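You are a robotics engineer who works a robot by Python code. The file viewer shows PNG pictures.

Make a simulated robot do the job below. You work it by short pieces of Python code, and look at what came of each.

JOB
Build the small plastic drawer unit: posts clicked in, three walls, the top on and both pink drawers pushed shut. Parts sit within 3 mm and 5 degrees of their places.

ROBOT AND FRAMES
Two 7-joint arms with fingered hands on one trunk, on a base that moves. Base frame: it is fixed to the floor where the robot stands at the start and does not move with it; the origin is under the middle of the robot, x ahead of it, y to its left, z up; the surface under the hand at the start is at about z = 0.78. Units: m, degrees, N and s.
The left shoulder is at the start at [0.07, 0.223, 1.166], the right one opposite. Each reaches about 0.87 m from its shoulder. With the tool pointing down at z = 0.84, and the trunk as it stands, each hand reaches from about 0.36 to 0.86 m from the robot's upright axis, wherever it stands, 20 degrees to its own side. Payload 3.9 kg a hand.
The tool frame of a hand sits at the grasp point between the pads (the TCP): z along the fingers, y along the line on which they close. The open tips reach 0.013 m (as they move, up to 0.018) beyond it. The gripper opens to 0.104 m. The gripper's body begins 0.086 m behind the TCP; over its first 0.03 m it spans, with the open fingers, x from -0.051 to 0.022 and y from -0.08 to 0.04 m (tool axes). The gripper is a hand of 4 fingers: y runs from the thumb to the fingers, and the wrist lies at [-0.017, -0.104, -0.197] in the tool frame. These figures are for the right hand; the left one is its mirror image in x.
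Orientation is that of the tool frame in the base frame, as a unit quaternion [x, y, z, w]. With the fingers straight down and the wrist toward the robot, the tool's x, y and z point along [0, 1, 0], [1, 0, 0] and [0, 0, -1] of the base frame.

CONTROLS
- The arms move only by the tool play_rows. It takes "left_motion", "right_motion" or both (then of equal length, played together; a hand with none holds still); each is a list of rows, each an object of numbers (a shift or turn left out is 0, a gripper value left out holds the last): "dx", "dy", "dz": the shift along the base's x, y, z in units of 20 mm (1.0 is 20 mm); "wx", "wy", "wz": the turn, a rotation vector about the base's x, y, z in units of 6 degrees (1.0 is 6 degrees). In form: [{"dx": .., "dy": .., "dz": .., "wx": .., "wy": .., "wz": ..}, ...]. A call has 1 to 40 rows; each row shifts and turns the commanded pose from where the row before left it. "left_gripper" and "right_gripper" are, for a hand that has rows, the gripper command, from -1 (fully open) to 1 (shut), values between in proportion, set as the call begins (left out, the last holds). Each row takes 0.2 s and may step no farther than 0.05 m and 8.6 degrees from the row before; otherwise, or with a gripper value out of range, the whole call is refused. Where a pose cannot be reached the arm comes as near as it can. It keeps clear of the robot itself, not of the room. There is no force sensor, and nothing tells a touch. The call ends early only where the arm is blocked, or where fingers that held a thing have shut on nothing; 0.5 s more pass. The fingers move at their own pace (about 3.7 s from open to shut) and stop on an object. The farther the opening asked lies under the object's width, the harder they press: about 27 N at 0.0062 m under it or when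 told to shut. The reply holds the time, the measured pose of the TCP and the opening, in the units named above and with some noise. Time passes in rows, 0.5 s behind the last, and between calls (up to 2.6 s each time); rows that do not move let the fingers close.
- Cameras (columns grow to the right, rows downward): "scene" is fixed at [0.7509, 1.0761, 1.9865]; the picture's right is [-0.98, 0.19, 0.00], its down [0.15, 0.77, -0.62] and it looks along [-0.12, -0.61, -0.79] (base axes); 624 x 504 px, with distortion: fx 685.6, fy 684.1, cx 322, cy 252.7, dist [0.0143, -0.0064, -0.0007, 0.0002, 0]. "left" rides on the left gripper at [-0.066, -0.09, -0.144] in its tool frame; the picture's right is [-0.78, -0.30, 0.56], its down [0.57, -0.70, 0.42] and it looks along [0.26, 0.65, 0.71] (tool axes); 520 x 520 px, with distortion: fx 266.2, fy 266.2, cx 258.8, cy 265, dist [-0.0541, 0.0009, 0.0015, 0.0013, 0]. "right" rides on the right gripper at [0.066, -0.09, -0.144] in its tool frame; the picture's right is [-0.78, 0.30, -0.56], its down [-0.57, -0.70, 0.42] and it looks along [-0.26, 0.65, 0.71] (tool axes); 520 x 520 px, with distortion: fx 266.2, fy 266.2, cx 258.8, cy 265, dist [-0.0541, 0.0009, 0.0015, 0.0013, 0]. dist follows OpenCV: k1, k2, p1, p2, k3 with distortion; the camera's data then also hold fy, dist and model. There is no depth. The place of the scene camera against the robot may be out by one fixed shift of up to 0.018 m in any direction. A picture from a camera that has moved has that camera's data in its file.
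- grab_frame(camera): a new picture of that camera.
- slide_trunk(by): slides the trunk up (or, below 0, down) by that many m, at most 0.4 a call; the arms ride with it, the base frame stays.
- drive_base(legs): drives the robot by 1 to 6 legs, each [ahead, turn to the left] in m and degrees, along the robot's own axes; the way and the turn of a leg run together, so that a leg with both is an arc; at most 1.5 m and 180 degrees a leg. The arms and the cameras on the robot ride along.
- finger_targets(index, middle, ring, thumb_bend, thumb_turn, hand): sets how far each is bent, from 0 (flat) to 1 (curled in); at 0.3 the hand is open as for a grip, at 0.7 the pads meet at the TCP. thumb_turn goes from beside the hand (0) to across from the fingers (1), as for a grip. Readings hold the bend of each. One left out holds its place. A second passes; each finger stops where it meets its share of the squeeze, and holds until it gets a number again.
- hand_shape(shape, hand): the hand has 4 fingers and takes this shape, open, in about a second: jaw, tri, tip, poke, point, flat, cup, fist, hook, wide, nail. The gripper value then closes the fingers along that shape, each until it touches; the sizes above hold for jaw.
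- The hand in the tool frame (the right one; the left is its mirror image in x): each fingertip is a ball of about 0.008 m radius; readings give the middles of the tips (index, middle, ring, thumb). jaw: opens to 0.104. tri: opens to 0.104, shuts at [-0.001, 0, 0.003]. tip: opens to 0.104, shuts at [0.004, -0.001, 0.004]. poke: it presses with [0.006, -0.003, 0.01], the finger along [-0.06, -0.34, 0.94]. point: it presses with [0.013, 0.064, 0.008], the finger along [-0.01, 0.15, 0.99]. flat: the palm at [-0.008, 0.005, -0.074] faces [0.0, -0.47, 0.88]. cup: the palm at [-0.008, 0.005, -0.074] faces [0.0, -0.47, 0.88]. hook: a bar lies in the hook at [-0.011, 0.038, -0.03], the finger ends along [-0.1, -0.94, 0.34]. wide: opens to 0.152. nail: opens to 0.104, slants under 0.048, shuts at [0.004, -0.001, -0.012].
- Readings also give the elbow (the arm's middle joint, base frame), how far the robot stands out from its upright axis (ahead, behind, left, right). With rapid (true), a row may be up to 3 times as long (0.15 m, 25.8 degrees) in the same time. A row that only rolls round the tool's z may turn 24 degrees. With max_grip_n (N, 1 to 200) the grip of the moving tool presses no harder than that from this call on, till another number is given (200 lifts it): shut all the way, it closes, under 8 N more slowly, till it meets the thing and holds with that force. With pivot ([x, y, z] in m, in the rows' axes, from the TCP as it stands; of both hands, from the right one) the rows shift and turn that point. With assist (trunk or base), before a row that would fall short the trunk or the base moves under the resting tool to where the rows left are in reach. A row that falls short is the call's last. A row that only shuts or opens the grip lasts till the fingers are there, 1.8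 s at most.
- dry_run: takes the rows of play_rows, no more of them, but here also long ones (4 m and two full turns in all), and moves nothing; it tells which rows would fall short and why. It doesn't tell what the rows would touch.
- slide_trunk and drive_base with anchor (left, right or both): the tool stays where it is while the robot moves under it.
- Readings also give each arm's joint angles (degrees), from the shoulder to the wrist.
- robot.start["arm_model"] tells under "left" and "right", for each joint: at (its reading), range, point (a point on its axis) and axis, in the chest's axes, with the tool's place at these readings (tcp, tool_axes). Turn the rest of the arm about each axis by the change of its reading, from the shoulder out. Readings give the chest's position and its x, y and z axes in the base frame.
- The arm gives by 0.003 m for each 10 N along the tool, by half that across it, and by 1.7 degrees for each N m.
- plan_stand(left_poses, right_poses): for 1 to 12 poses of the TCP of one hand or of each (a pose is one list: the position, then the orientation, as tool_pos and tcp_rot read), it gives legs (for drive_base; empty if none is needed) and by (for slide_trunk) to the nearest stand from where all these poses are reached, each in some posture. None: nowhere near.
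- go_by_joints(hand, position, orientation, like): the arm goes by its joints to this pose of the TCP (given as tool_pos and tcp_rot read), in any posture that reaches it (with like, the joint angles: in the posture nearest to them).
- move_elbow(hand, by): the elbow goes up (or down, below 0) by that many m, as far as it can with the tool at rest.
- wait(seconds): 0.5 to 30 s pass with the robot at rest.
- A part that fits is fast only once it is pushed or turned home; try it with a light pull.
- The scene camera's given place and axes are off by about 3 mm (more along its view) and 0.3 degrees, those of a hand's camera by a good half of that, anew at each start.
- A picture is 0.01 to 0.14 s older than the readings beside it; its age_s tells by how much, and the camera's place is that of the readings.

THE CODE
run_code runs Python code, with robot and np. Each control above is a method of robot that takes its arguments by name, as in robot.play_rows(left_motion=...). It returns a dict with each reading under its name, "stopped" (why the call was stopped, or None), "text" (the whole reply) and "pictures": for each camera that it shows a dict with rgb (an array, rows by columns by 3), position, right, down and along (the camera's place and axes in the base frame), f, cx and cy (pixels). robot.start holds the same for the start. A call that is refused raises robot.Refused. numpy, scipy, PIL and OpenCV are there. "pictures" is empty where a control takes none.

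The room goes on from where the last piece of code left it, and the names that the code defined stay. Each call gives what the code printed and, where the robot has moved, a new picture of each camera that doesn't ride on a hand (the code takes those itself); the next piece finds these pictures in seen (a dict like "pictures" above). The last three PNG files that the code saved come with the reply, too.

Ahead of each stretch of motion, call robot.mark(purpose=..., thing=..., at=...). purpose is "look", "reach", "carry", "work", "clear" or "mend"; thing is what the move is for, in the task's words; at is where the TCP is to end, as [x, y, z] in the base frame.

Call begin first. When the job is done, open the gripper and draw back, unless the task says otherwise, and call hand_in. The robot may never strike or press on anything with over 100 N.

Request:
begin()

```text
The code runs in /workdir/runs/start0.
time: 0.0
left_tool_pos: [0.3847, 0.443, 1.101]
left_tcp_rot: [0.707, 0.708, 0.0, 0.0]
left_opening: 0.1035
left_shape: jaw
left_bend: [0.3, 0.3, 0.3, 0.3, 0.98]
left_fingertips: [[-0.0124, 0.0583, 0.003], [0.0109, 0.0601, 0.0046], [0.0357, 0.0604, -0.0005], [0.0001, -0.0599, 0.001]]
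left_joint angles: [-0.8, 51.4, 46.6, 136.7, 70.1, -112.3, 16.1]
left_elbow: [0.0849, 0.4652, 1.0033]
right_tool_pos: [0.6092, 0.031, 1.1353]
right_tcp_rot: [0.707, 0.707, -0.001, 0.0]
right_opening: 0.1041
right_shape: jaw
right_bend: [0.3, 0.3, 0.3, 0.3, 0.98]
right_fingertips: [[0.0121, 0.0584, 0.0032], [-0.0106, 0.0596, 0.0044], [-0.0349, 0.059, -0.0003], [0.0003, -0.0598, 0.0013]]
right_joint angles: [99.7, 41.8, -66.3, 78.5, -108.2, 84.6, -122.2]
right_elbow: [0.3613, -0.2881, 1.2723]
trunk travel left (down, up): [-0.619, 0.321]
robot x, y, heading: [0.0, 0.0014, -0.1]
stands out: [0.687, 0.235, 0.535, 0.36]
chest position: [-0.0006, -0.0002, 1.1668]
chest axes: [[1.0, 0.0, -0.0002], [0.0, 1.0, -0.0001], [0.0002, 0.0001, 1.0]]
at 0 s; pictures: scene
```

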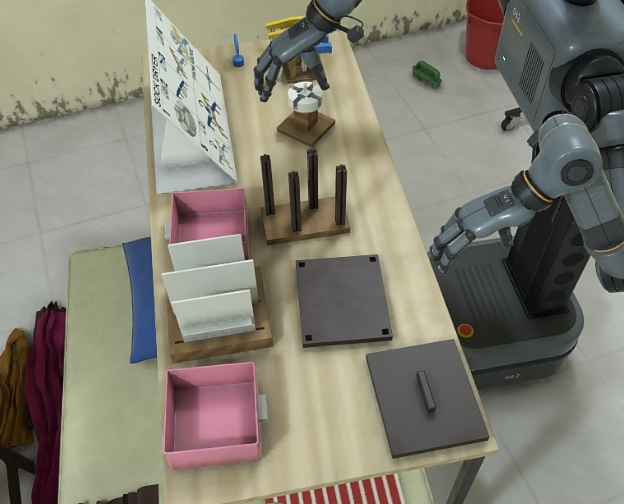

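```python
from PIL import Image
import cv2
print(robot.start.keys())
pics={}
for c in ['scene','left','right']:
    r=robot.grab_frame(camera=c)
    p=r['pictures'][c]; pics[c]=p
    print(c,{k:v for k,v in p.items() if k!='rgb'})
    im=Image.fromarray(p['rgb']); im=im.resize((im.width*2,im.height*2),Image.LANCZOS); im.save(c+'.png')
print(robot.start['arm_model'])
print(r['text'])
```

```text
dict_keys(['stopped', 'text', 'time', 'left_tool_pos', 'left_tcp_rot', 'left_opening', 'left_shape', 'left_bend', 'left_fingertips', 'left_joint angles', 'left_elbow', 'right_tool_pos', 'right_tcp_rot', 'right_opening', 'right_shape', 'right_bend', 'right_fingertips', 'right_joint angles', 'right_elbow', 'trunk travel left (down, up)', 'robot x, y, heading', 'stands out', 'chest position', 'chest axes', 'pictures', 'arm_model'])
scene {'position': array([0.7509, 1.0761, 1.9865]), 'right': array([-0.9812,  0.1927,  0.    ]), 'down': array([ 0.1514,  0.7709, -0.6187]), 'along': array([-0.1193, -0.6071, -0.7856]), 'f': 685.6, 'cx': 322.0, 'cy': 252.7, 'fy': 684.1, 'dist': array([ 0.0143, -0.0064, -0.0007,  0.0002,  0.    ]), 'model': 'radial', 'age_s': 0.126}
left {'position': array([0.2947, 0.3777, 1.2472]), 'right': array([-0.2954, -0.7754, -0.558 ]), 'down': array([-0.7009,  0.5728, -0.4249]), 'along': array([ 0.6491,  0.2655, -0.7127]), 'f': 266.2, 'cx': 258.8, 'cy': 265.0, 'fy': 266.2, 'dist': array([-0.0541,  0.0009,  0.0015,  0.0013,  0.    ]), 'model': 'radial', 'age_s': 0.05}
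right {'position': array([0.5188, 0.0962, 1.2786]), 'right': array([ 0.2969, -0.7758,  0.5568]), 'down': array([-0.7006, -0.5731, -0.425 ]), 'along': array([ 0.6488, -0.2639, -0.7137]), 'f': 266.2, 'cx': 258.8, 'cy': 265.0, 'fy': 266.2, 'dist': array([-0.0541,  0.0009,  0.0015,  0.0013,  0.    ]), 'model': 'radial', 'age_s': 0.04}
{'left': {'at': [-0.75, 51.37, 46.63, 136.75, 70.09, -112.27, 16.07], 'range': [[-66.0, 170.0], [-23.0, 147.0], [-147.0, 147.0], [2.0, 144.0], [-164.0, 164.0], [-115.0, 115.0], [-172.0, 172.0]], 'point': [[0.0698, 0.1534, 0.0001], [0.0695, 0.2229, 0.0001], [0.0686, 0.2907, -0.054], [0.087, 0.4624, -0.1637], [0.1544, 0.4603, -0.0729], [0.2797, 0.46, 0.1315], [0.3128, 0.46, 0.0876]], 'axis': [[0.0, -0.9553, -0.2957], [0.9999, 0.0039, -0.0124], [0.0108, -0.7812, 0.6241], [0.7218, -0.4259, -0.5455], [-0.482, 0.2563, -0.8379], [-0.2211, -0.9609, -0.1667], [-0.602, 0.0, 0.7985]], 'slides': [False, False, False, False, False, False, False], 'tcp': [0.3842, 0.4432, -0.065], 'tool_axes': [[0.0001, 1.0, 0.0001], [1.0, -0.0001, 0.0002], [0.0002, 0.0001, -1.0]]}, 'right': {'at': [99.74, 41.81, -66.27, 78.5, -108.2, 84.61, -122.22], 'range': [[-66.0, 170.0], [-23.0, 147.0], [-147.0, 147.0], [2.0, 144.0], [-164.0, 164.0], [-115.0, 115.0], [-172.0, 172.0]], 'point': [[0.0698, -0.1537, 0.0001], [0.0901, -0.2161, 0.023], [0.1678, -0.2467, 0.0464], [0.3583, -0.2904, 0.1069], [0.435, -0.2143, 0.1403], [0.5048, 0.0137, 0.1657], [0.5379, 0.0137, 0.1218]], 'axis': [[0.0, -0.9554, 0.2954], [0.1693, -0.2911, -0.9416], [0.8959, -0.3527, 0.2701], [-0.3202, -0.0913, 0.9429], [0.4804, 0.8422, 0.2447], [-0.6756, 0.5333, -0.5091], [0.6019, 0.0002, -0.7986]], 'slides': [False, False, False, False, False, False, False], 'tcp': [0.6092, 0.0306, -0.0308], 'tool_axes': [[-0.0001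, 1.0, 0.0002], [1.0, 0.0001, 0.0001], [0.0001, 0.0002, -1.0]]}}
taken
at 0 s; pictures: scene.png, left.png, right.png
```

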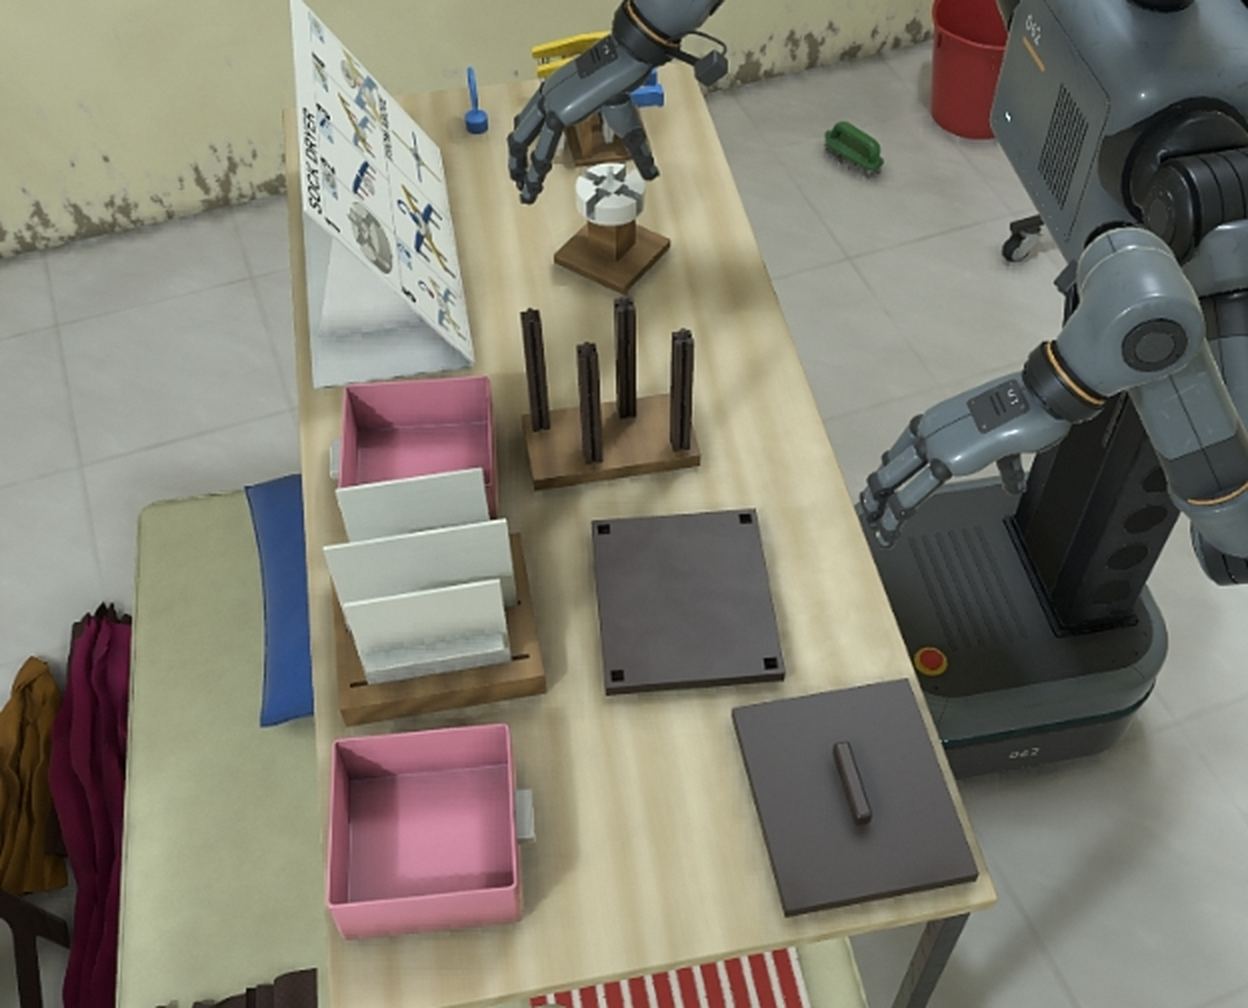

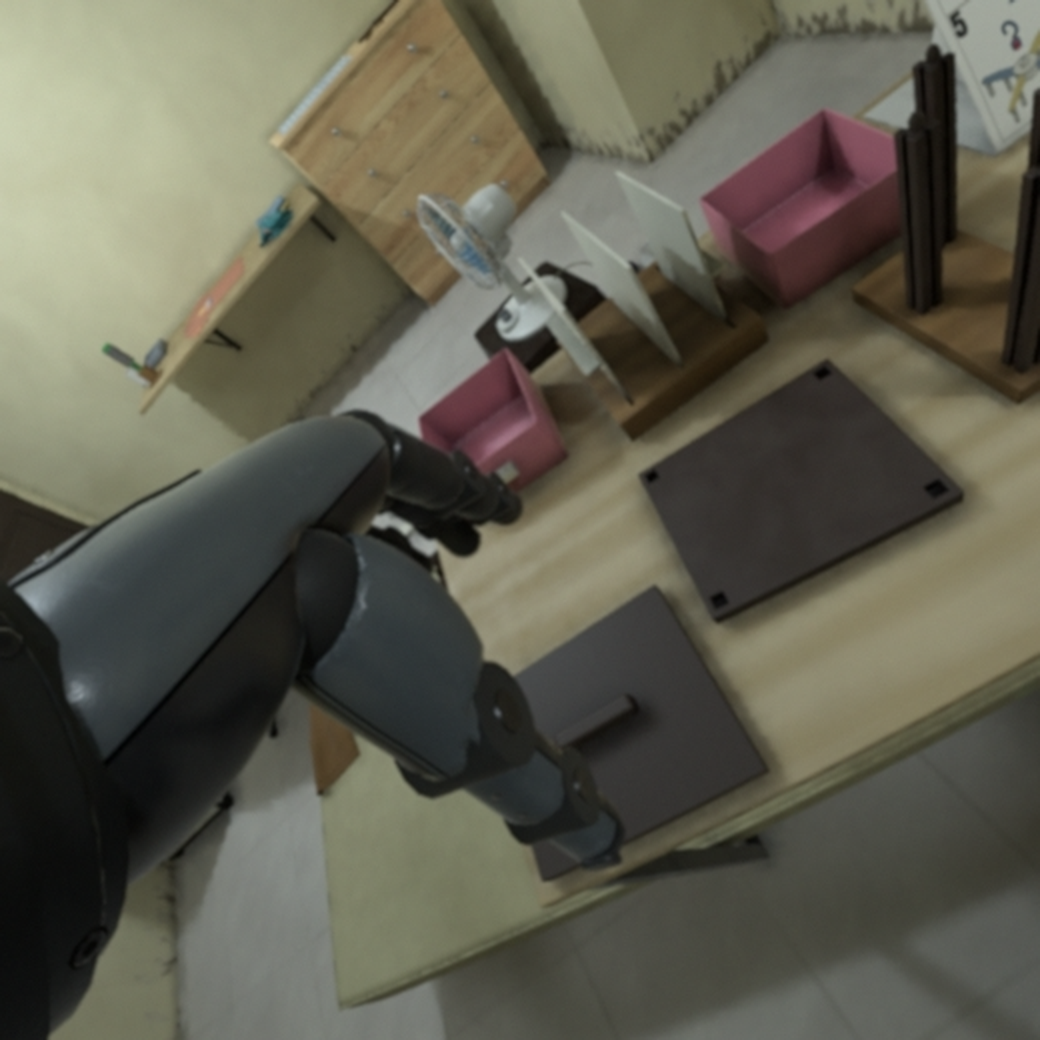

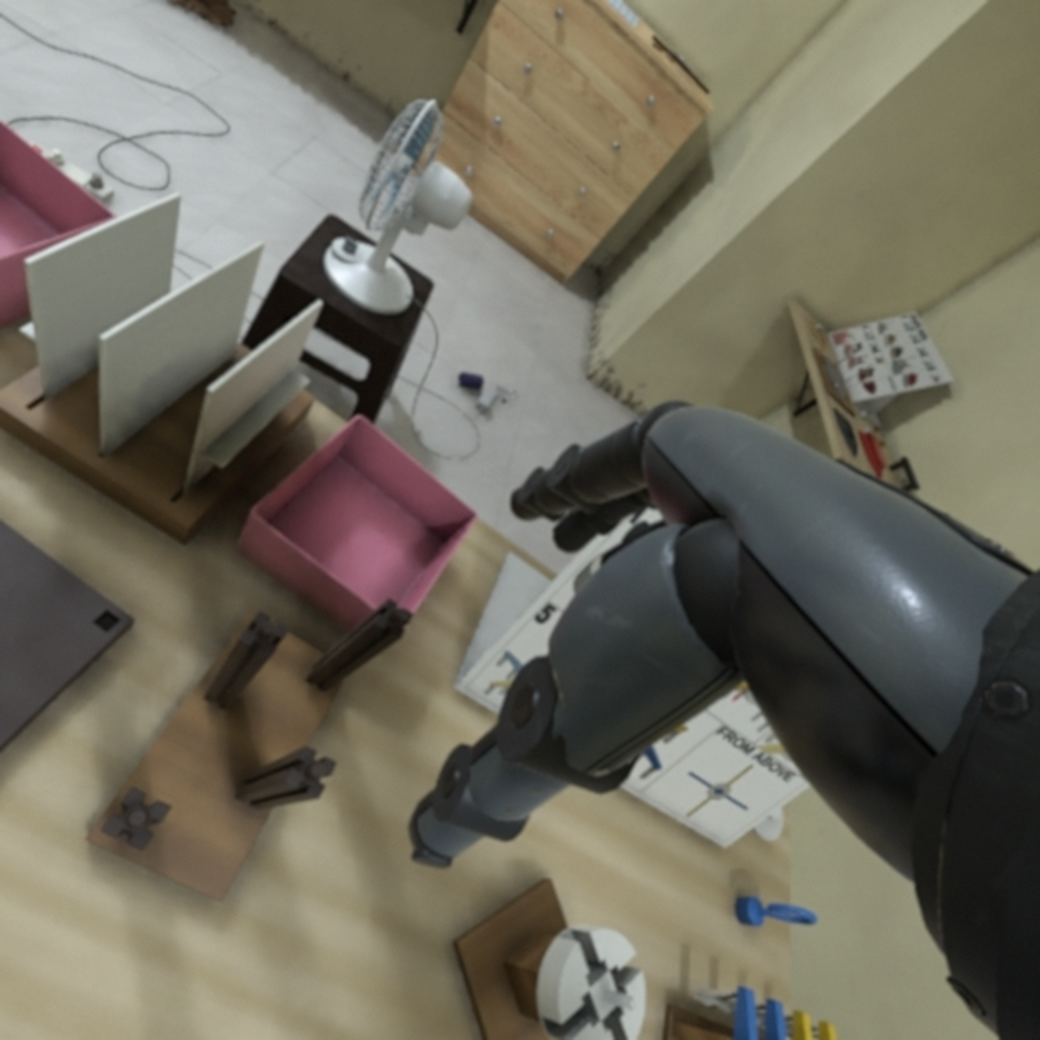

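```python
import time, os
from scipy.spatial.transform import Rotation as Rot, Slerp
from scipy.optimize import least_squares
np.set_printoptions(precision=4,suppress=True,linewidth=150)
def grab(c,n=4):
    acc=None;pos=[];ax=[]
    for i in range(n):
        r=robot.grab_frame(camera=c); p=r['pictures'][c]
        acc=p['rgb'].astype(float) if acc is None else acc+p['rgb']
        pos.append(p['position']); ax.append([p['right'],p['down'],p['along']])
    p=dict(p); p['rgb']=acc/n; p['position']=np.mean(pos,0); a=np.mean(ax,0)
    u,s,vt=np.linalg.svd(a); a=u@vt
    p['right'],p['down'],p['along']=a; p['name']=c
    return p
def K(p): return np.array([[p['f'],0,p['cx']],[0,p['fy'],p['cy']],[0,0,1.]])
def Rc(p): return np.array([p['right'],p['down'],p['along']])
def proj(p,X):
    X=np.atleast_2d(np.array(X,float)); Xc=(X-p['position'])@Rc(p).T
    x=Xc[:,0]/Xc[:,2];y=Xc[:,1]/Xc[:,2];k1,k2,p1,p2,k3=p['dist'];r2=x*x+y*y
    d=1+k1*r2+k2*r2*r2
    xd=x*d+2*p1*x*y+p2*(r2+2*x*x); yd=y*d+p1*(r2+2*y*y)+2*p2*x*y
    return np.stack([p['f']*xd+p['cx'],p['fy']*yd+p['cy']],1)
def ray(p,uv):
    n=cv2.undistortPointsIter(np.array(uv,float).reshape(-1,1,2),K(p),np.array(p['dist']),None,None,(3,50,1e-9)).reshape(2)
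    d=Rc(p).T@np.array([n[0],n[1],1]); return d/np.linalg.norm(d)
def onz(p,uv,z):
    d=ray(p,uv); return p['position']+d*(z-p['position'][2])/d[2]
def tri(obs):
    A=np.zeros((3,3));b=np.zeros(3)
    for p,uv in obs:
        d=ray(p,uv);M=np.eye(3)-np.outer(d,d);A+=M;b+=M@p['position']
    X=np.linalg.solve(A,b); return X,[np.round(proj(p,X)[0]-uv,1) for p,uv in obs]
def crop(p,box,s,fn,gamma=1.0,lines=None,pts=None,grid=True,gain=1.0):
    x0,y0,x1,y1=box
    a=np.clip(p['rgb']/255.*gain,0,1)**gamma*255
    M=np.array([[s,0,-x0*s],[0,s,-y0*s]],float)
    a=cv2.warpAffine(a.astype(np.float32),M,(int((x1-x0)*s),int((y1-y0)*s)),flags=cv2.INTER_CUBIC)
    a=np.ascontiguousarray(np.clip(a,0,255).astype(np.uint8))
    st=10 if s>=5 else (20 if s>=3 else 50)
    if grid:
        for x in range(-(-x0//st)*st,x1,st):
            X=int((x-x0)*s);cv2.line(a,(X,0),(X,8),(255,255,0),1);cv2.putText(a,str(x),(X-12,20),0,0.4,(255,255,0),1)
        for y in range(-(-y0//st)*st,y1,st):
            Y=int((y-y0)*s);cv2.line(a,(0,Y),(8,Y),(255,255,0),1);cv2.putText(a,str(y),(10,Y+4),0,0.4,(255,255,0),1)
    if lines is not None:
        for L in lines:
            col=(0,255,0)
            if isinstance(L,tuple) and len(L)==3: col=L[2]
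            t=np.linspace(0,1,12)[:,None]; P=np.array(L[0])*(1-t)+np.array(L[1])*t
            if (((P-p['position'])@p['along'])<0.02).any(): continue
            uv=(proj(p,P)-[x0,y0])*s
            if np.abs(uv).max()>1e5: continue
            cv2.polylines(a,[np.round(uv*16).astype(np.int32)],False,col,1,cv2.LINE_AA,4)
    if pts is not None:
        for uv in (proj(p,pts)-[x0,y0])*s:
            cv2.drawMarker(a,(int(round(uv[0])),int(round(uv[1]))),(255,0,0),cv2.MARKER_CROSS,9,1)
    if fn: Image.fromarray(a).save(fn)
    return a
S0=grab('scene',8);L0=grab('left',8);R0=grab('right',8)
crop(S0,(240,135,370,255),8,'a.png',0.6)
crop(S0,(150,175,290,370),6,'b.png',1.2)
crop(R0,(30,280,230,460),6,'c.png',0.6)
```

```text
at 0 s; pictures: a.png, b.png, c.png
```

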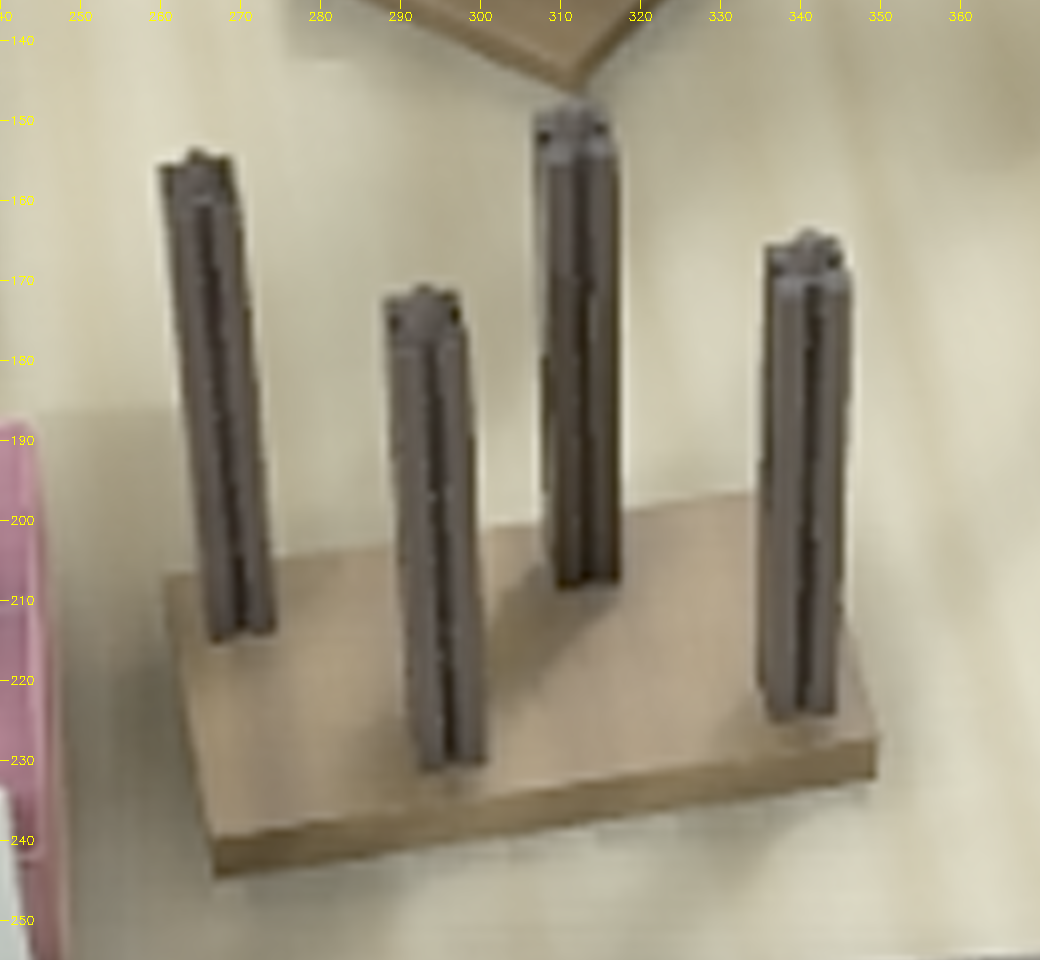

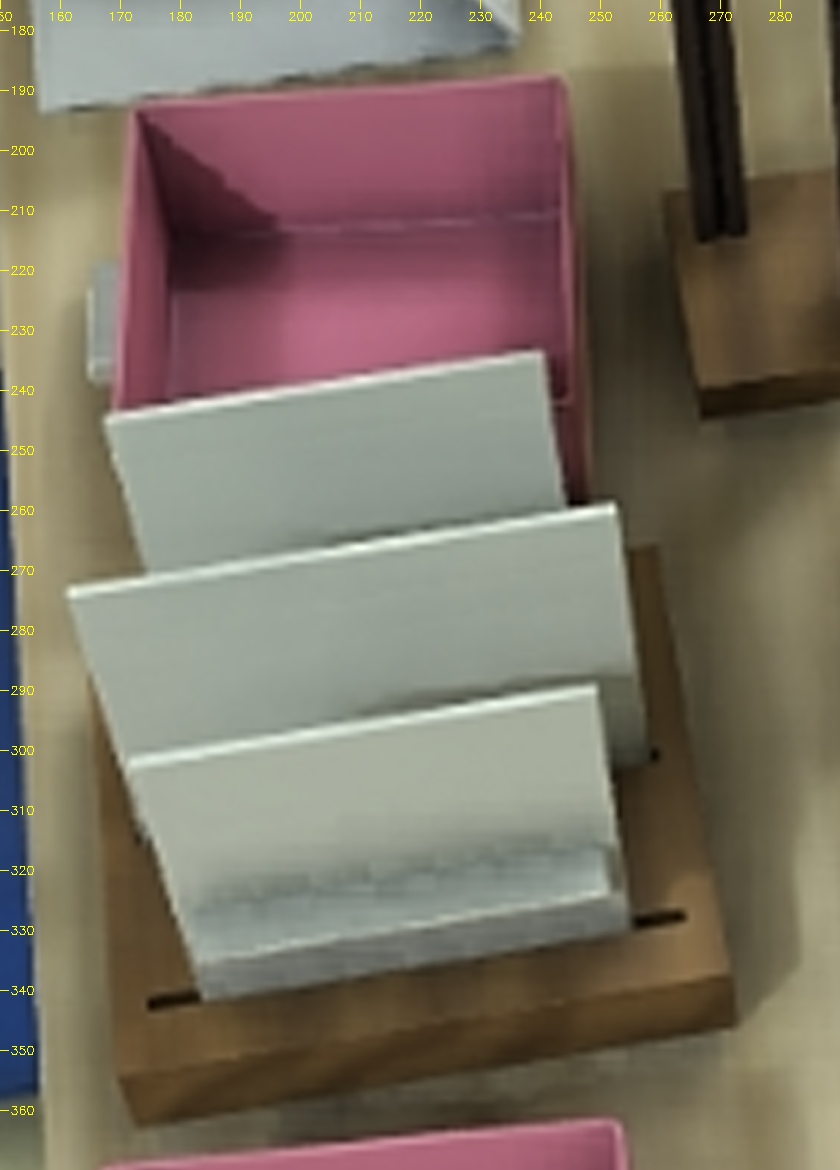

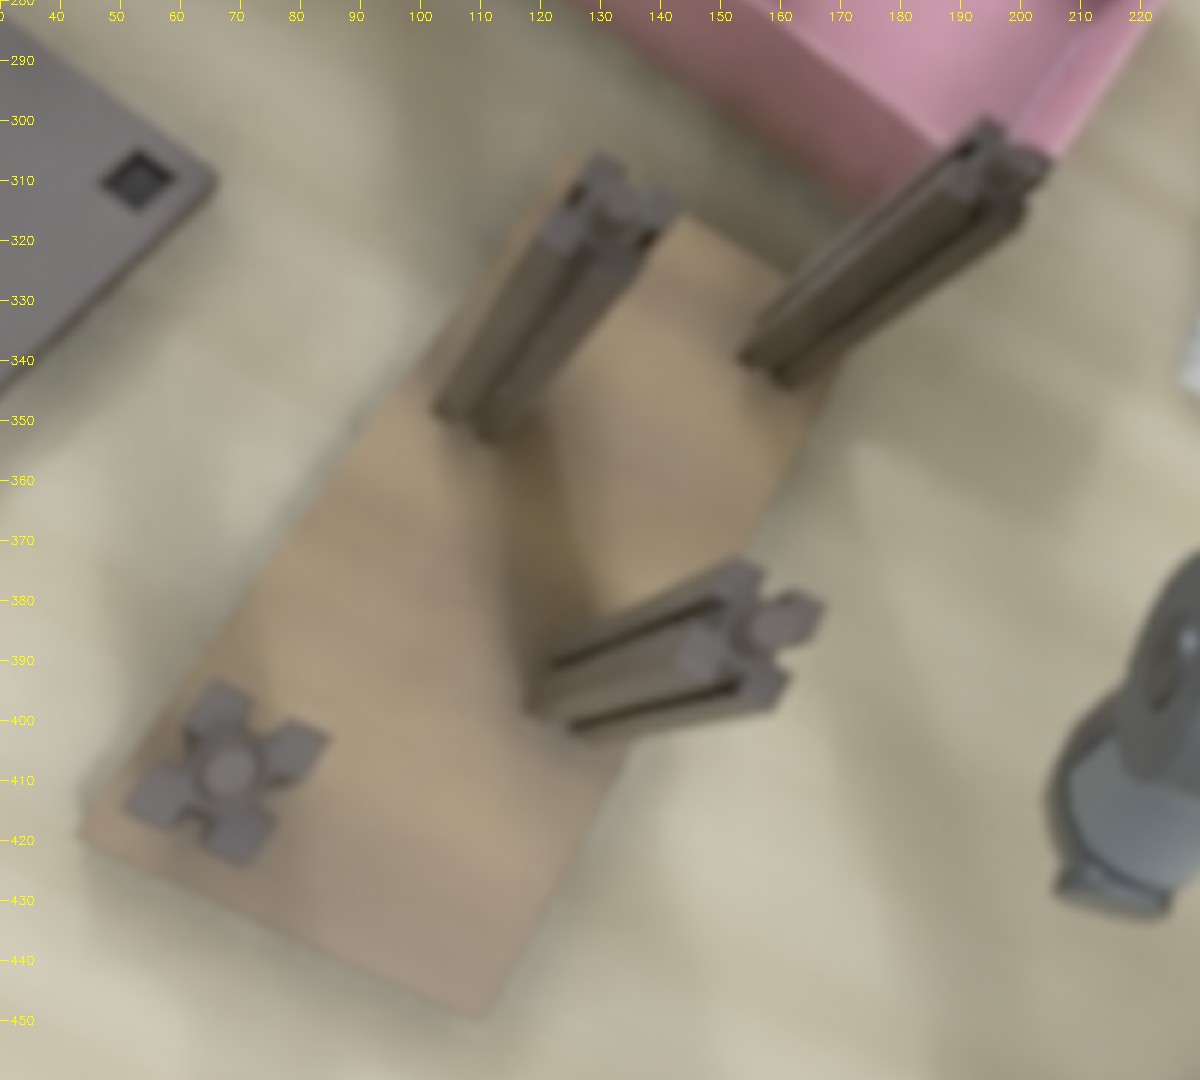

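```python
crop(S0,(285,245,405,355),9,'a.png',0.6)
crop(L0,(310,165,495,320),6,'b.png',0.55)
crop(L0,(410,10,520,210),6,'c.png',0.55)
```

```text
at 0 s; pictures: a.png, b.png, c.png
```

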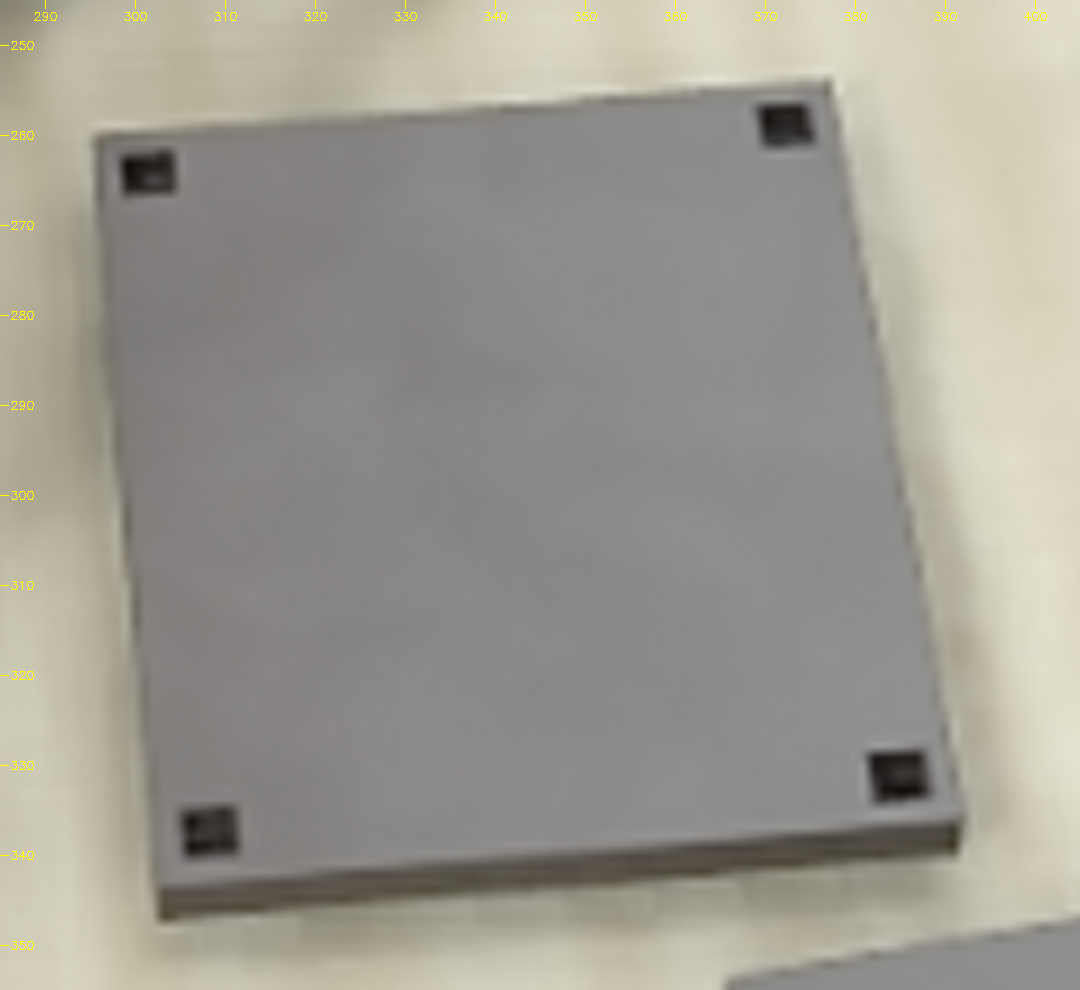

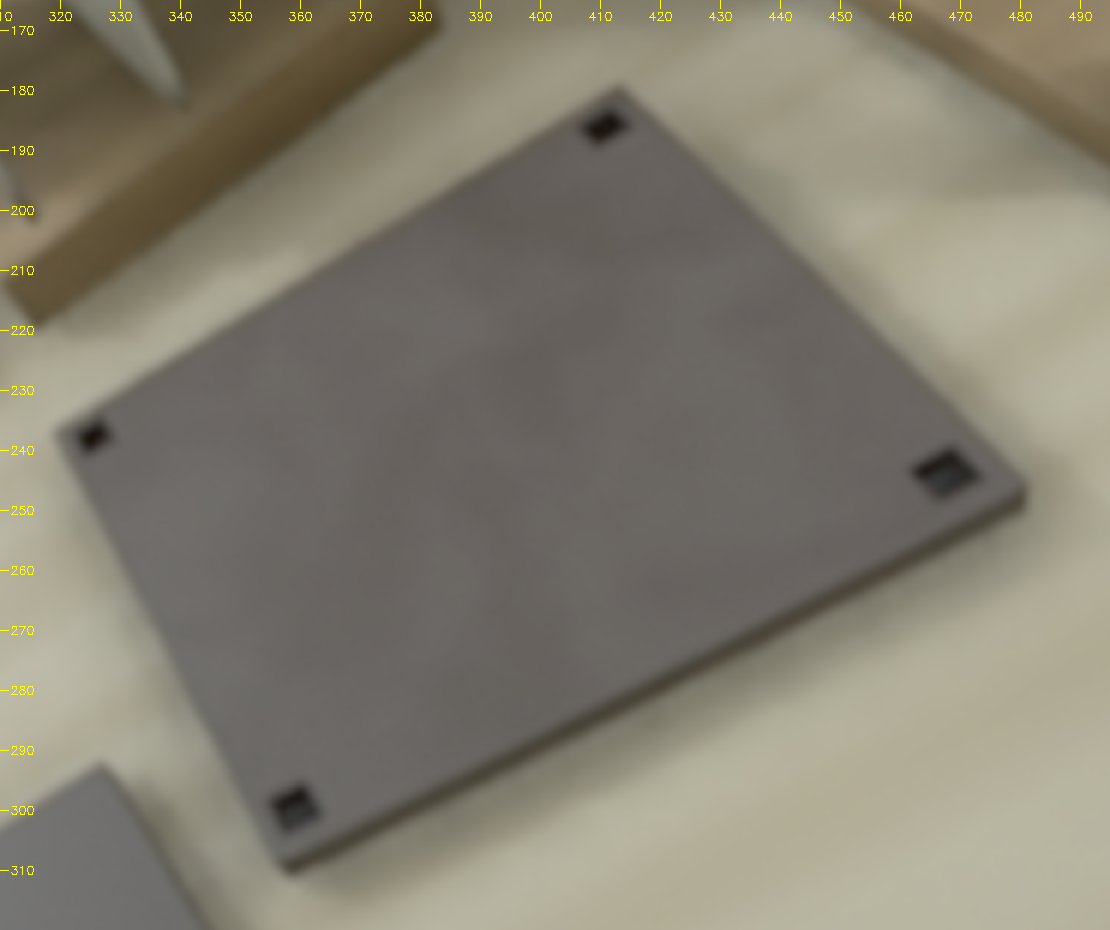

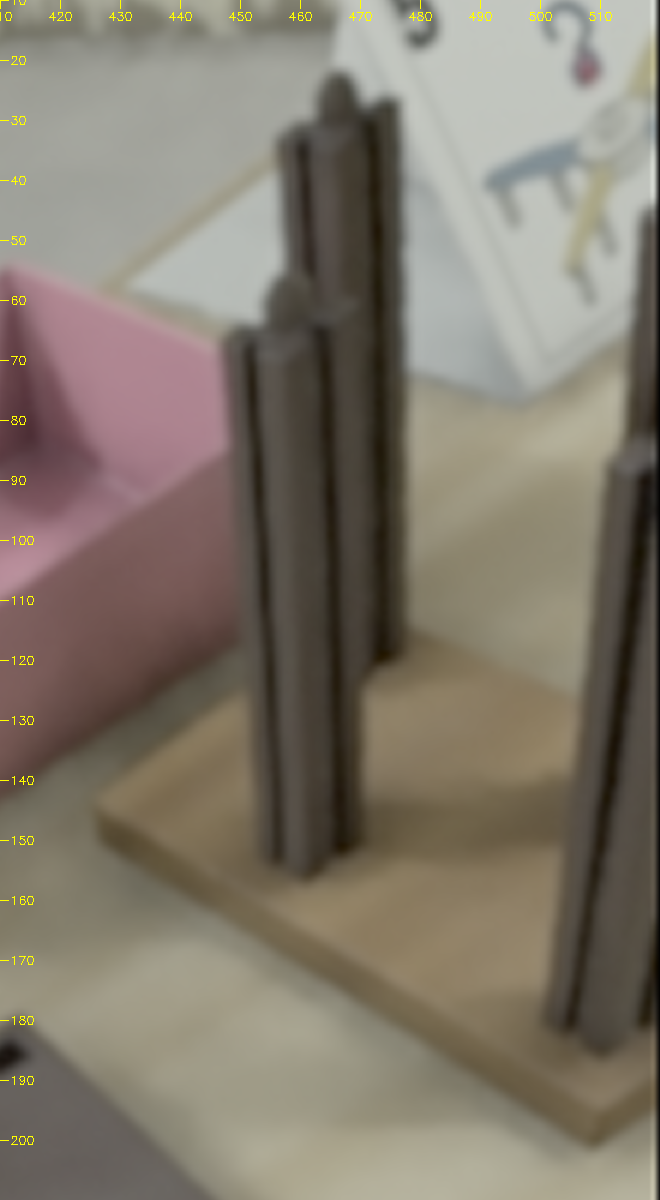

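```python
crop(R0,(0,85,250,320),5,'a.png',0.9)
crop(L0,(200,45,460,255),5,'b.png',0.7)
crop(S0,(150,325,510,480),4,'c.png',0.7)
```

```text
at 0 s; pictures: a.png, b.png, c.png
```

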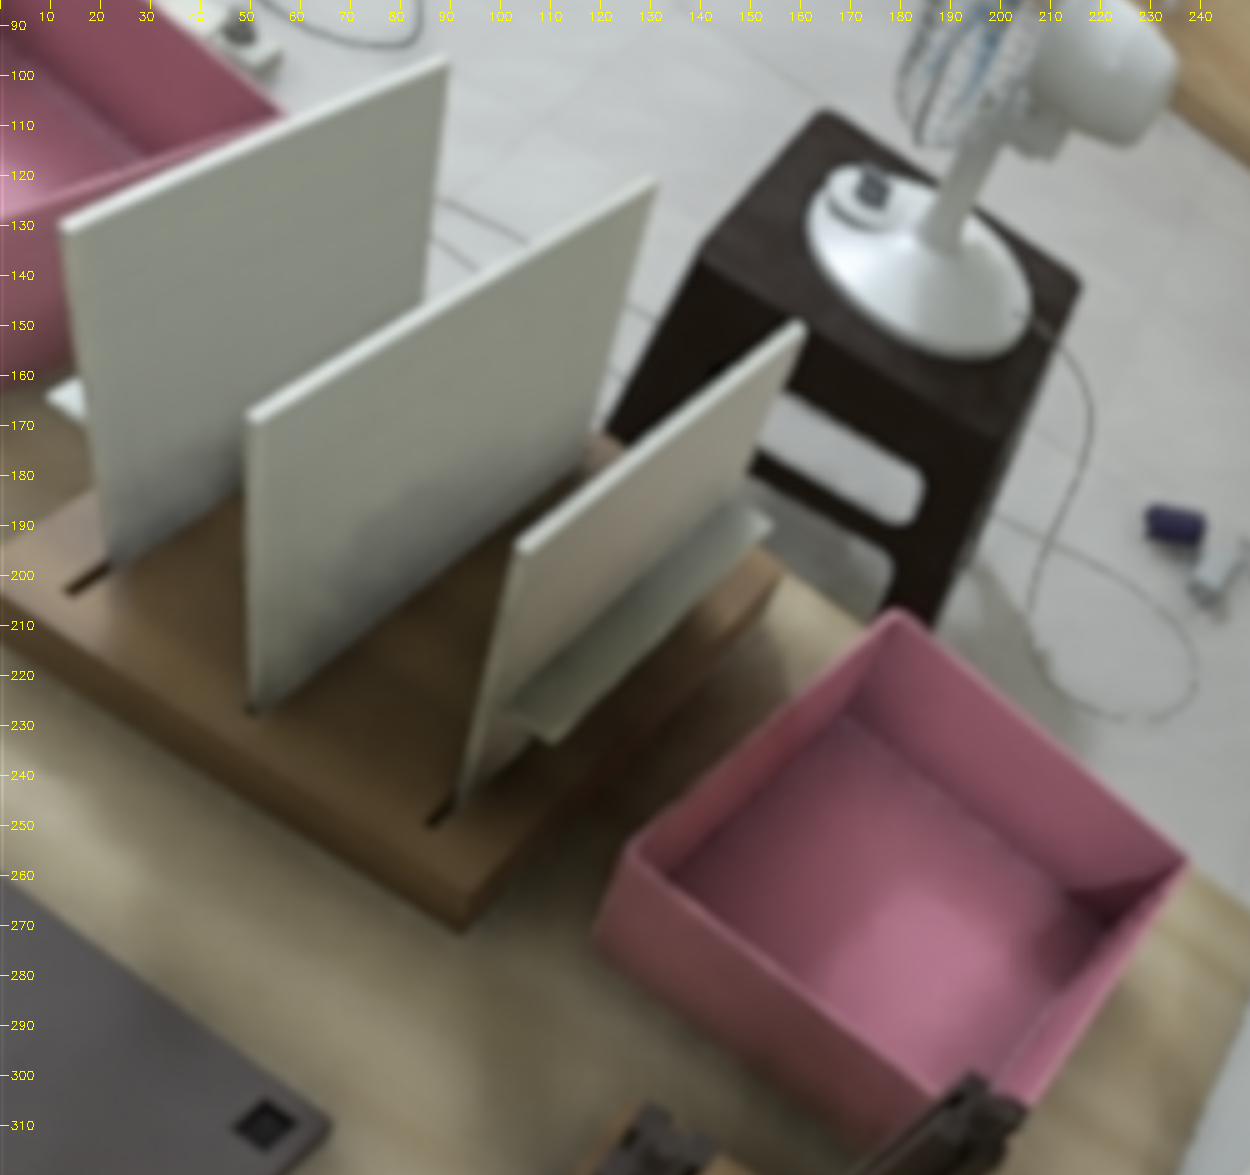

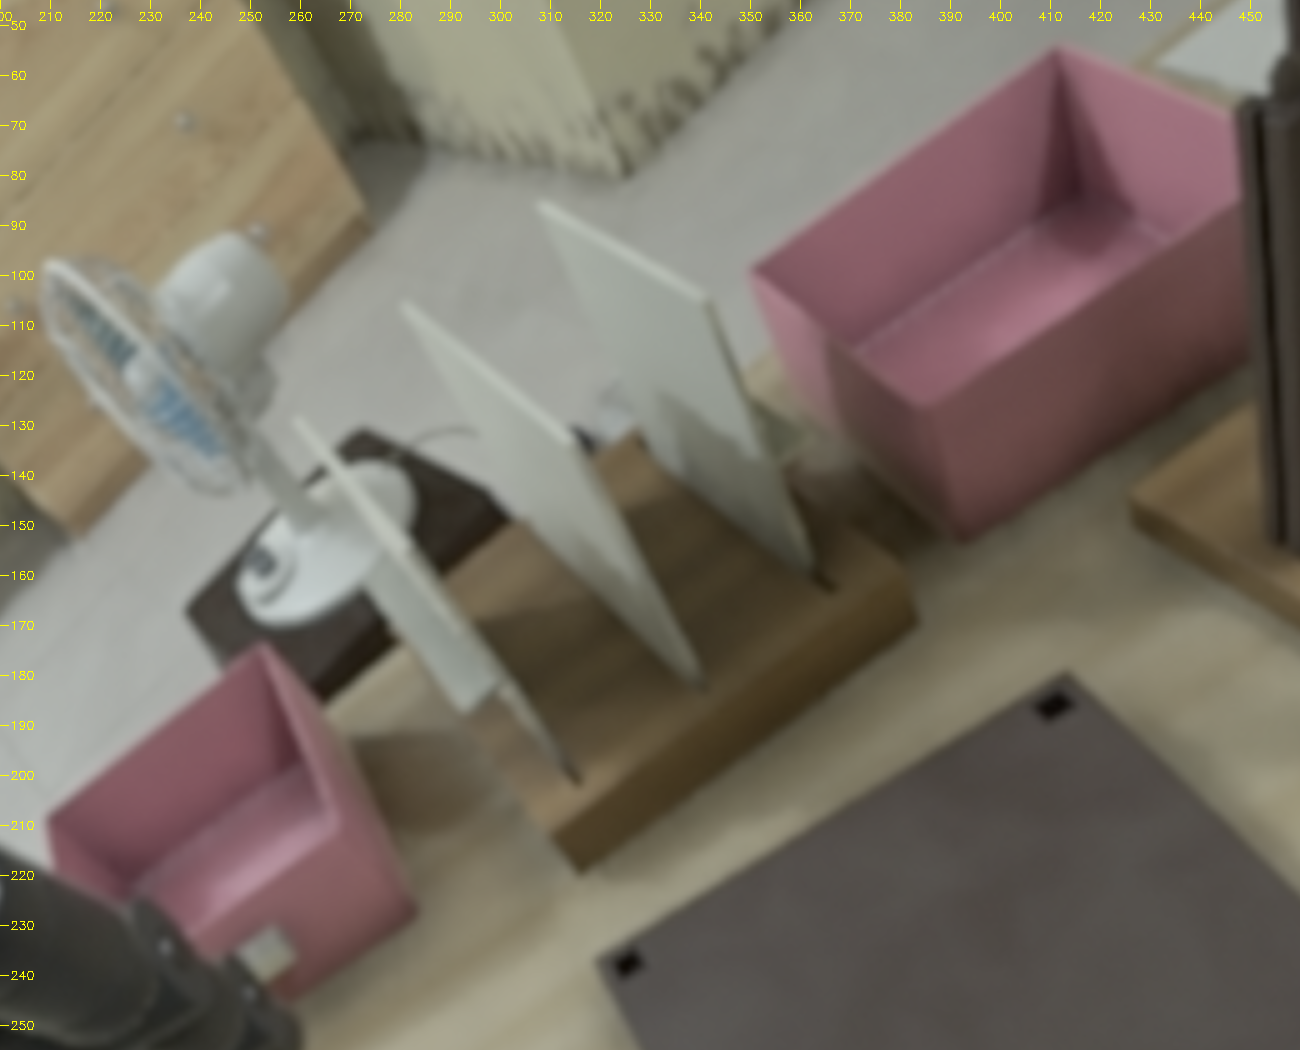

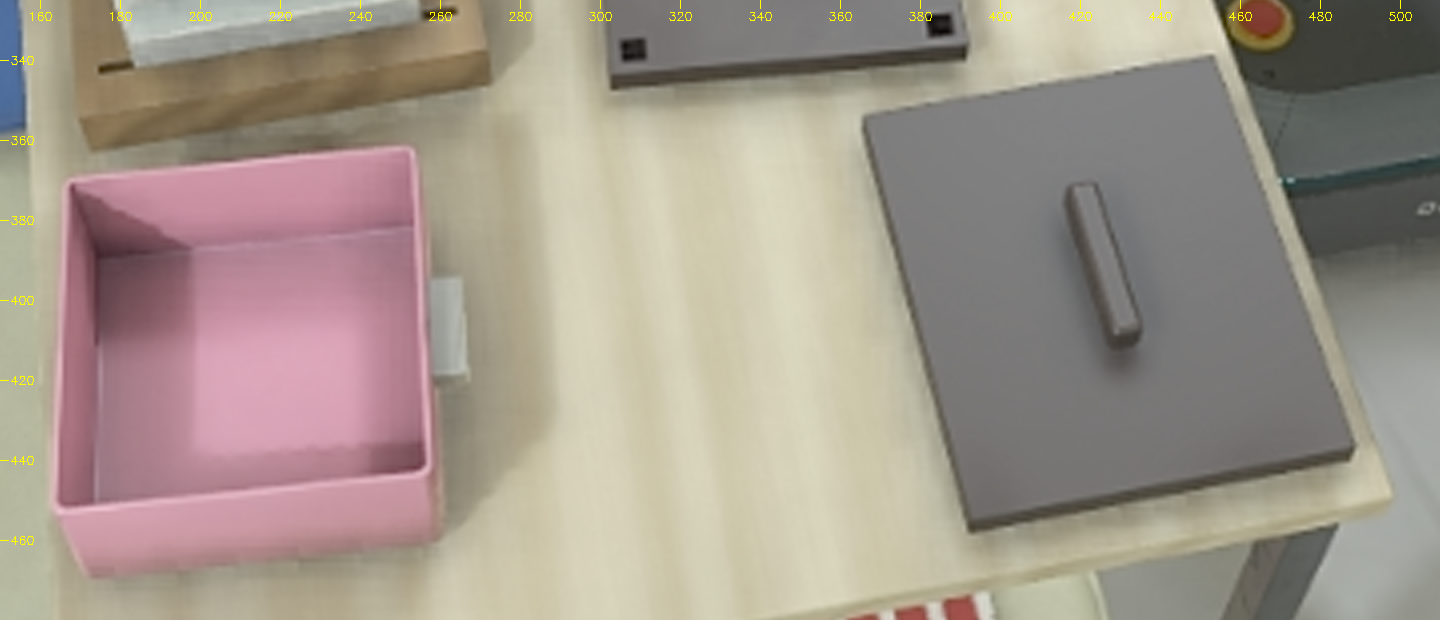

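```python
obs={
'sFR':{'S':(301.44,264.2),'L':(410.7,186.2),'R':(53.0,310.2)},
'sNR':{'S':(372.3,258.9),'L':(467.7,243.8)},
'sFL':{'S':(308.2,337.3),'L':(325.7,237.7)},
'sNL':{'S':(384.8,331.2),'L':(359.2,299.8)},
'cFR':{'S':(295.4,260.0),'L':(413.3,179.0),'R':(66.5,309.5)},
'cNR':{'S':(377.3,253.9),'L':(481.5,245.8)},
'cFL':{'S':(302.6,343.7),'L':(318.7,236.8)},
'cNL':{'S':(392.0,335.9),'L':(357.5,308.3)},
'Af':{'S':(167.7,244.8),'R':(160.4,149.8),'L':(308,85.6)},
'An':{'S':(240.5,233.8),'R':(104.2,194.8),'L':(341.6,105)},
'Bf':{'S':(161.2,274.0),'R':(131.0,120.8),'L':(280.6,105.6)},
'Bn':{'S':(252.5,259.7),'R':(50.2,168.6),'L':(314.4,133.6)},
'Cf':{'S':(171.3,302.7),'R':(89.4,97.4),'L':(259.4,128.6)},
'Cn':{'S':(249.5,289.8),'R':(12.8,130.8),'L':(281,155)},
'D1FR':{'S':(172.2,192.7),'R':(238.2,256.8),'L':(411,53.8)},
'D1FL':{'R':(179.4,206.2),'L':(350,99)},
'D1NL':{'R':(125.4,255.2),'L':(385,126)},
'P1':{'S':(264.5,154.1),'R':(200.8,307.5),'L':(466.5,23)},
'P2':{'S':(292.9,171),'R':(134.2,314.2),'L':(458.2,56.7)},
'P3':{'S':(311.5,148.1),'R':(159.2,384.2)},
'P4':{'S':(340.9,164.4),'R':(68.2,408.7)},
'rkNL':{'S':(240+879/8,135+737/8),'R':(30+76/6,280+833/6),'L':(410+597/6,10+1117/6)},
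'rkFL':{'S':(240+214/8,135+840/8),'L':(410+91/6,10+805/6)},
}
cams={'S':S0,'L':L0,'R':R0}
def adj(p,d):
    q=dict(p); q['position']=p['position']+d[:3]; R=Rot.from_rotvec(d[3:6]).as_matrix()
    for k in ['right','down','along']: q[k]=R@p[k]
    return q
names=list(obs)
X0=np.array([tri([(cams[c],uv) for c,uv in obs[n].items()])[0] for n in names])
def res(v):
    cs={c:adj(cams[c],v[6*i:6*i+6]) for i,c in enumerate('SLR')}
    X=v[18:].reshape(-1,3); r=[]
    for n,x in zip(names,X):
        for c,uv in obs[n].items(): r+=list((proj(cs[c],x)[0]-uv)/0.4)
    r+=list(v[0:3]/0.01)+list(v[3:6]/np.radians(.3))
    for i in (1,2): r+=list(v[6*i:6*i+3]/0.002)+list(v[6*i+3:6*i+6]/np.radians(.2))
    return np.array(r)
sol=least_squares(res,np.r_[np.zeros(18),X0.ravel()],loss='soft_l1',x_scale=0.001)
v=sol.x
for i,c in enumerate('SLR'): print(c,v[6*i:6*i+3],np.degrees(v[6*i+3:6*i+6]))
cs={c:adj(cams[c],v[6*i:6*i+6]) for i,c in enumerate('SLR')}
dS=v[:6].copy()
PT={}
for n in names:
    X,e=tri([(cs[c],uv) for c,uv in obs[n].items()]); PT[n]=v[18:].reshape(-1,3)[names.index(n)]; print(n,PT[n],e)
for a,b in [('sFR','sNR'),('sFL','sNL'),('sFL','sFR'),('sNL','sNR'),('cFR','cNR'),('cNL','cNR'),('Af','An'),('Bf','Bn'),('Cf','Cn'),('D1FL','D1FR'),('D1FL','D1NL'),('P1','P3'),('P2','P4'),('rkFL','rkNL')]:
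    d=PT[a]-PT[b]; print(a,b,np.linalg.norm(d).round(4),np.degrees(np.arctan2(d[1],d[0])).round(2))
```

```text
S [ 0.0021  0.0068 -0.0102] [ 0.0979 -0.2763  0.1275]
L [-0.0009 -0.001  -0.0005] [-0.0588  0.1082 -0.0331]
R [0.0008 0.0007 0.0009] [ 0.152  -0.0113 -0.0982]
sFR [0.6316 0.1989 0.7992] [array([ 0. , -0.1]), array([0. , 0.1]), array([ 0.1, -0.1])]
sNR [0.4786 0.213  0.7977] [array([-0.1, -0.1]), array([-0.1,  0.2])]
sFL [0.65   0.382  0.7994] [array([0.1, 0.1]), array([ 0. , -0.1])]
sNL [0.4967 0.3971 0.7981] [array([0.2, 0.2]), array([ 0.1, -0.3])]
cFR [0.6425 0.1851 0.7987] [array([0., 0.]), array([ 0.1, -0. ]), array([ 0. , -0.2])]
cNR [0.4645 0.2021 0.7976] [array([-0., -0.]), array([-0.,  0.])]
cFL [0.6636 0.393  0.7981] [array([-0.1, -0.1]), array([-0. ,  0.1])]
cNL [0.4855 0.4082 0.7958] [array([-0.2, -0.2]), array([-0.1,  0.3])]
Af [0.8908 0.2214 0.9565] [array([-0.2, -0.2]), array([-0.4,  0.2]), array([-0.1, -0.1])]
An [0.7506 0.2208 0.9554] [array([0.1, 0. ]), array([0.1, 0. ]), array([-0.1,  0. ])]
Bf [0.9061 0.2886 0.9554] [array([-0.,  0.]), array([-0.1, -0.1]), array([0.1, 0. ])]
Bn [0.7359 0.2882 0.9551] [array([0.1, 0.1]), array([0.2, 0.1]), array([-0.1, -0.1])]
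Cf [0.8913 0.3558 0.9543] [array([ 0.1, -0.1]), array([ 0.2, -0.3]), array([0.1, 0.2])]
Cn [0.7505 0.3557 0.955 ] [array([-0. ,  0.2]), array([-0.3, -0.5]), array([ 0.4, -0.1])]
D1FR [ 0.8853 -0.0078  0.8597] [array([0.1, 0. ]), array([ 0.1, -0.1]), array([0.1, 0.1])]
D1FL [0.9    0.1486 0.8603] [array([-0. ,  0.9]), array([-0.7, -0.2])]
D1NL [0.7425 0.1624 0.8617] [array([0. , 0.4]), array([-0.3, -0.1])]
P1 [0.6763 0.036  0.9796] [array([-0.,  0.]), array([-0.1, -0.4]), array([ 0.4, -0.1])]
P2 [0.6261 0.0967 0.9802] [array([ 0.1, -0. ]), array([0.2, 0.1]), array([-0.2,  0.1])]
P3 [0.5774 0.0362 0.979 ] [array([-0.2, -0.1]), array([-0.3,  0.3])]
P4 [0.5261 0.0968 0.9797] [array([0.1, 0. ]), array([ 0.3, -0.3])]
rkNL [0.5071 0.1167 0.7972] [array([-0. ,  0.3]), array([-0.2,  0.3]), array([ 0.2, -0.4])]
rkFL [0.6956 0.118  0.7998] [array([-0. , -0.1]), array([-0.1,  0.1])]
sFR sNR 0.1537 -5.25
sFL sNL 0.1541 -5.62
sFL sFR 0.184 84.27
sNL sNR 0.185 84.39
cFR cNR 0.1787 -5.46
cNL cNR 0.2072 84.2
Af An 0.1402 0.26
Bf Bn 0.1701 0.14
Cf Cn 0.1408 0.06
D1FL D1FR 0.1571 84.62
D1FL D1NL 0.158 -5.0
P1 P3 0.0989 -0.12
P2 P4 0.1 -0.07
rkFL rkNL 0.1885 0.4
at 0 s; pictures: none, as the robot has not moved
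```

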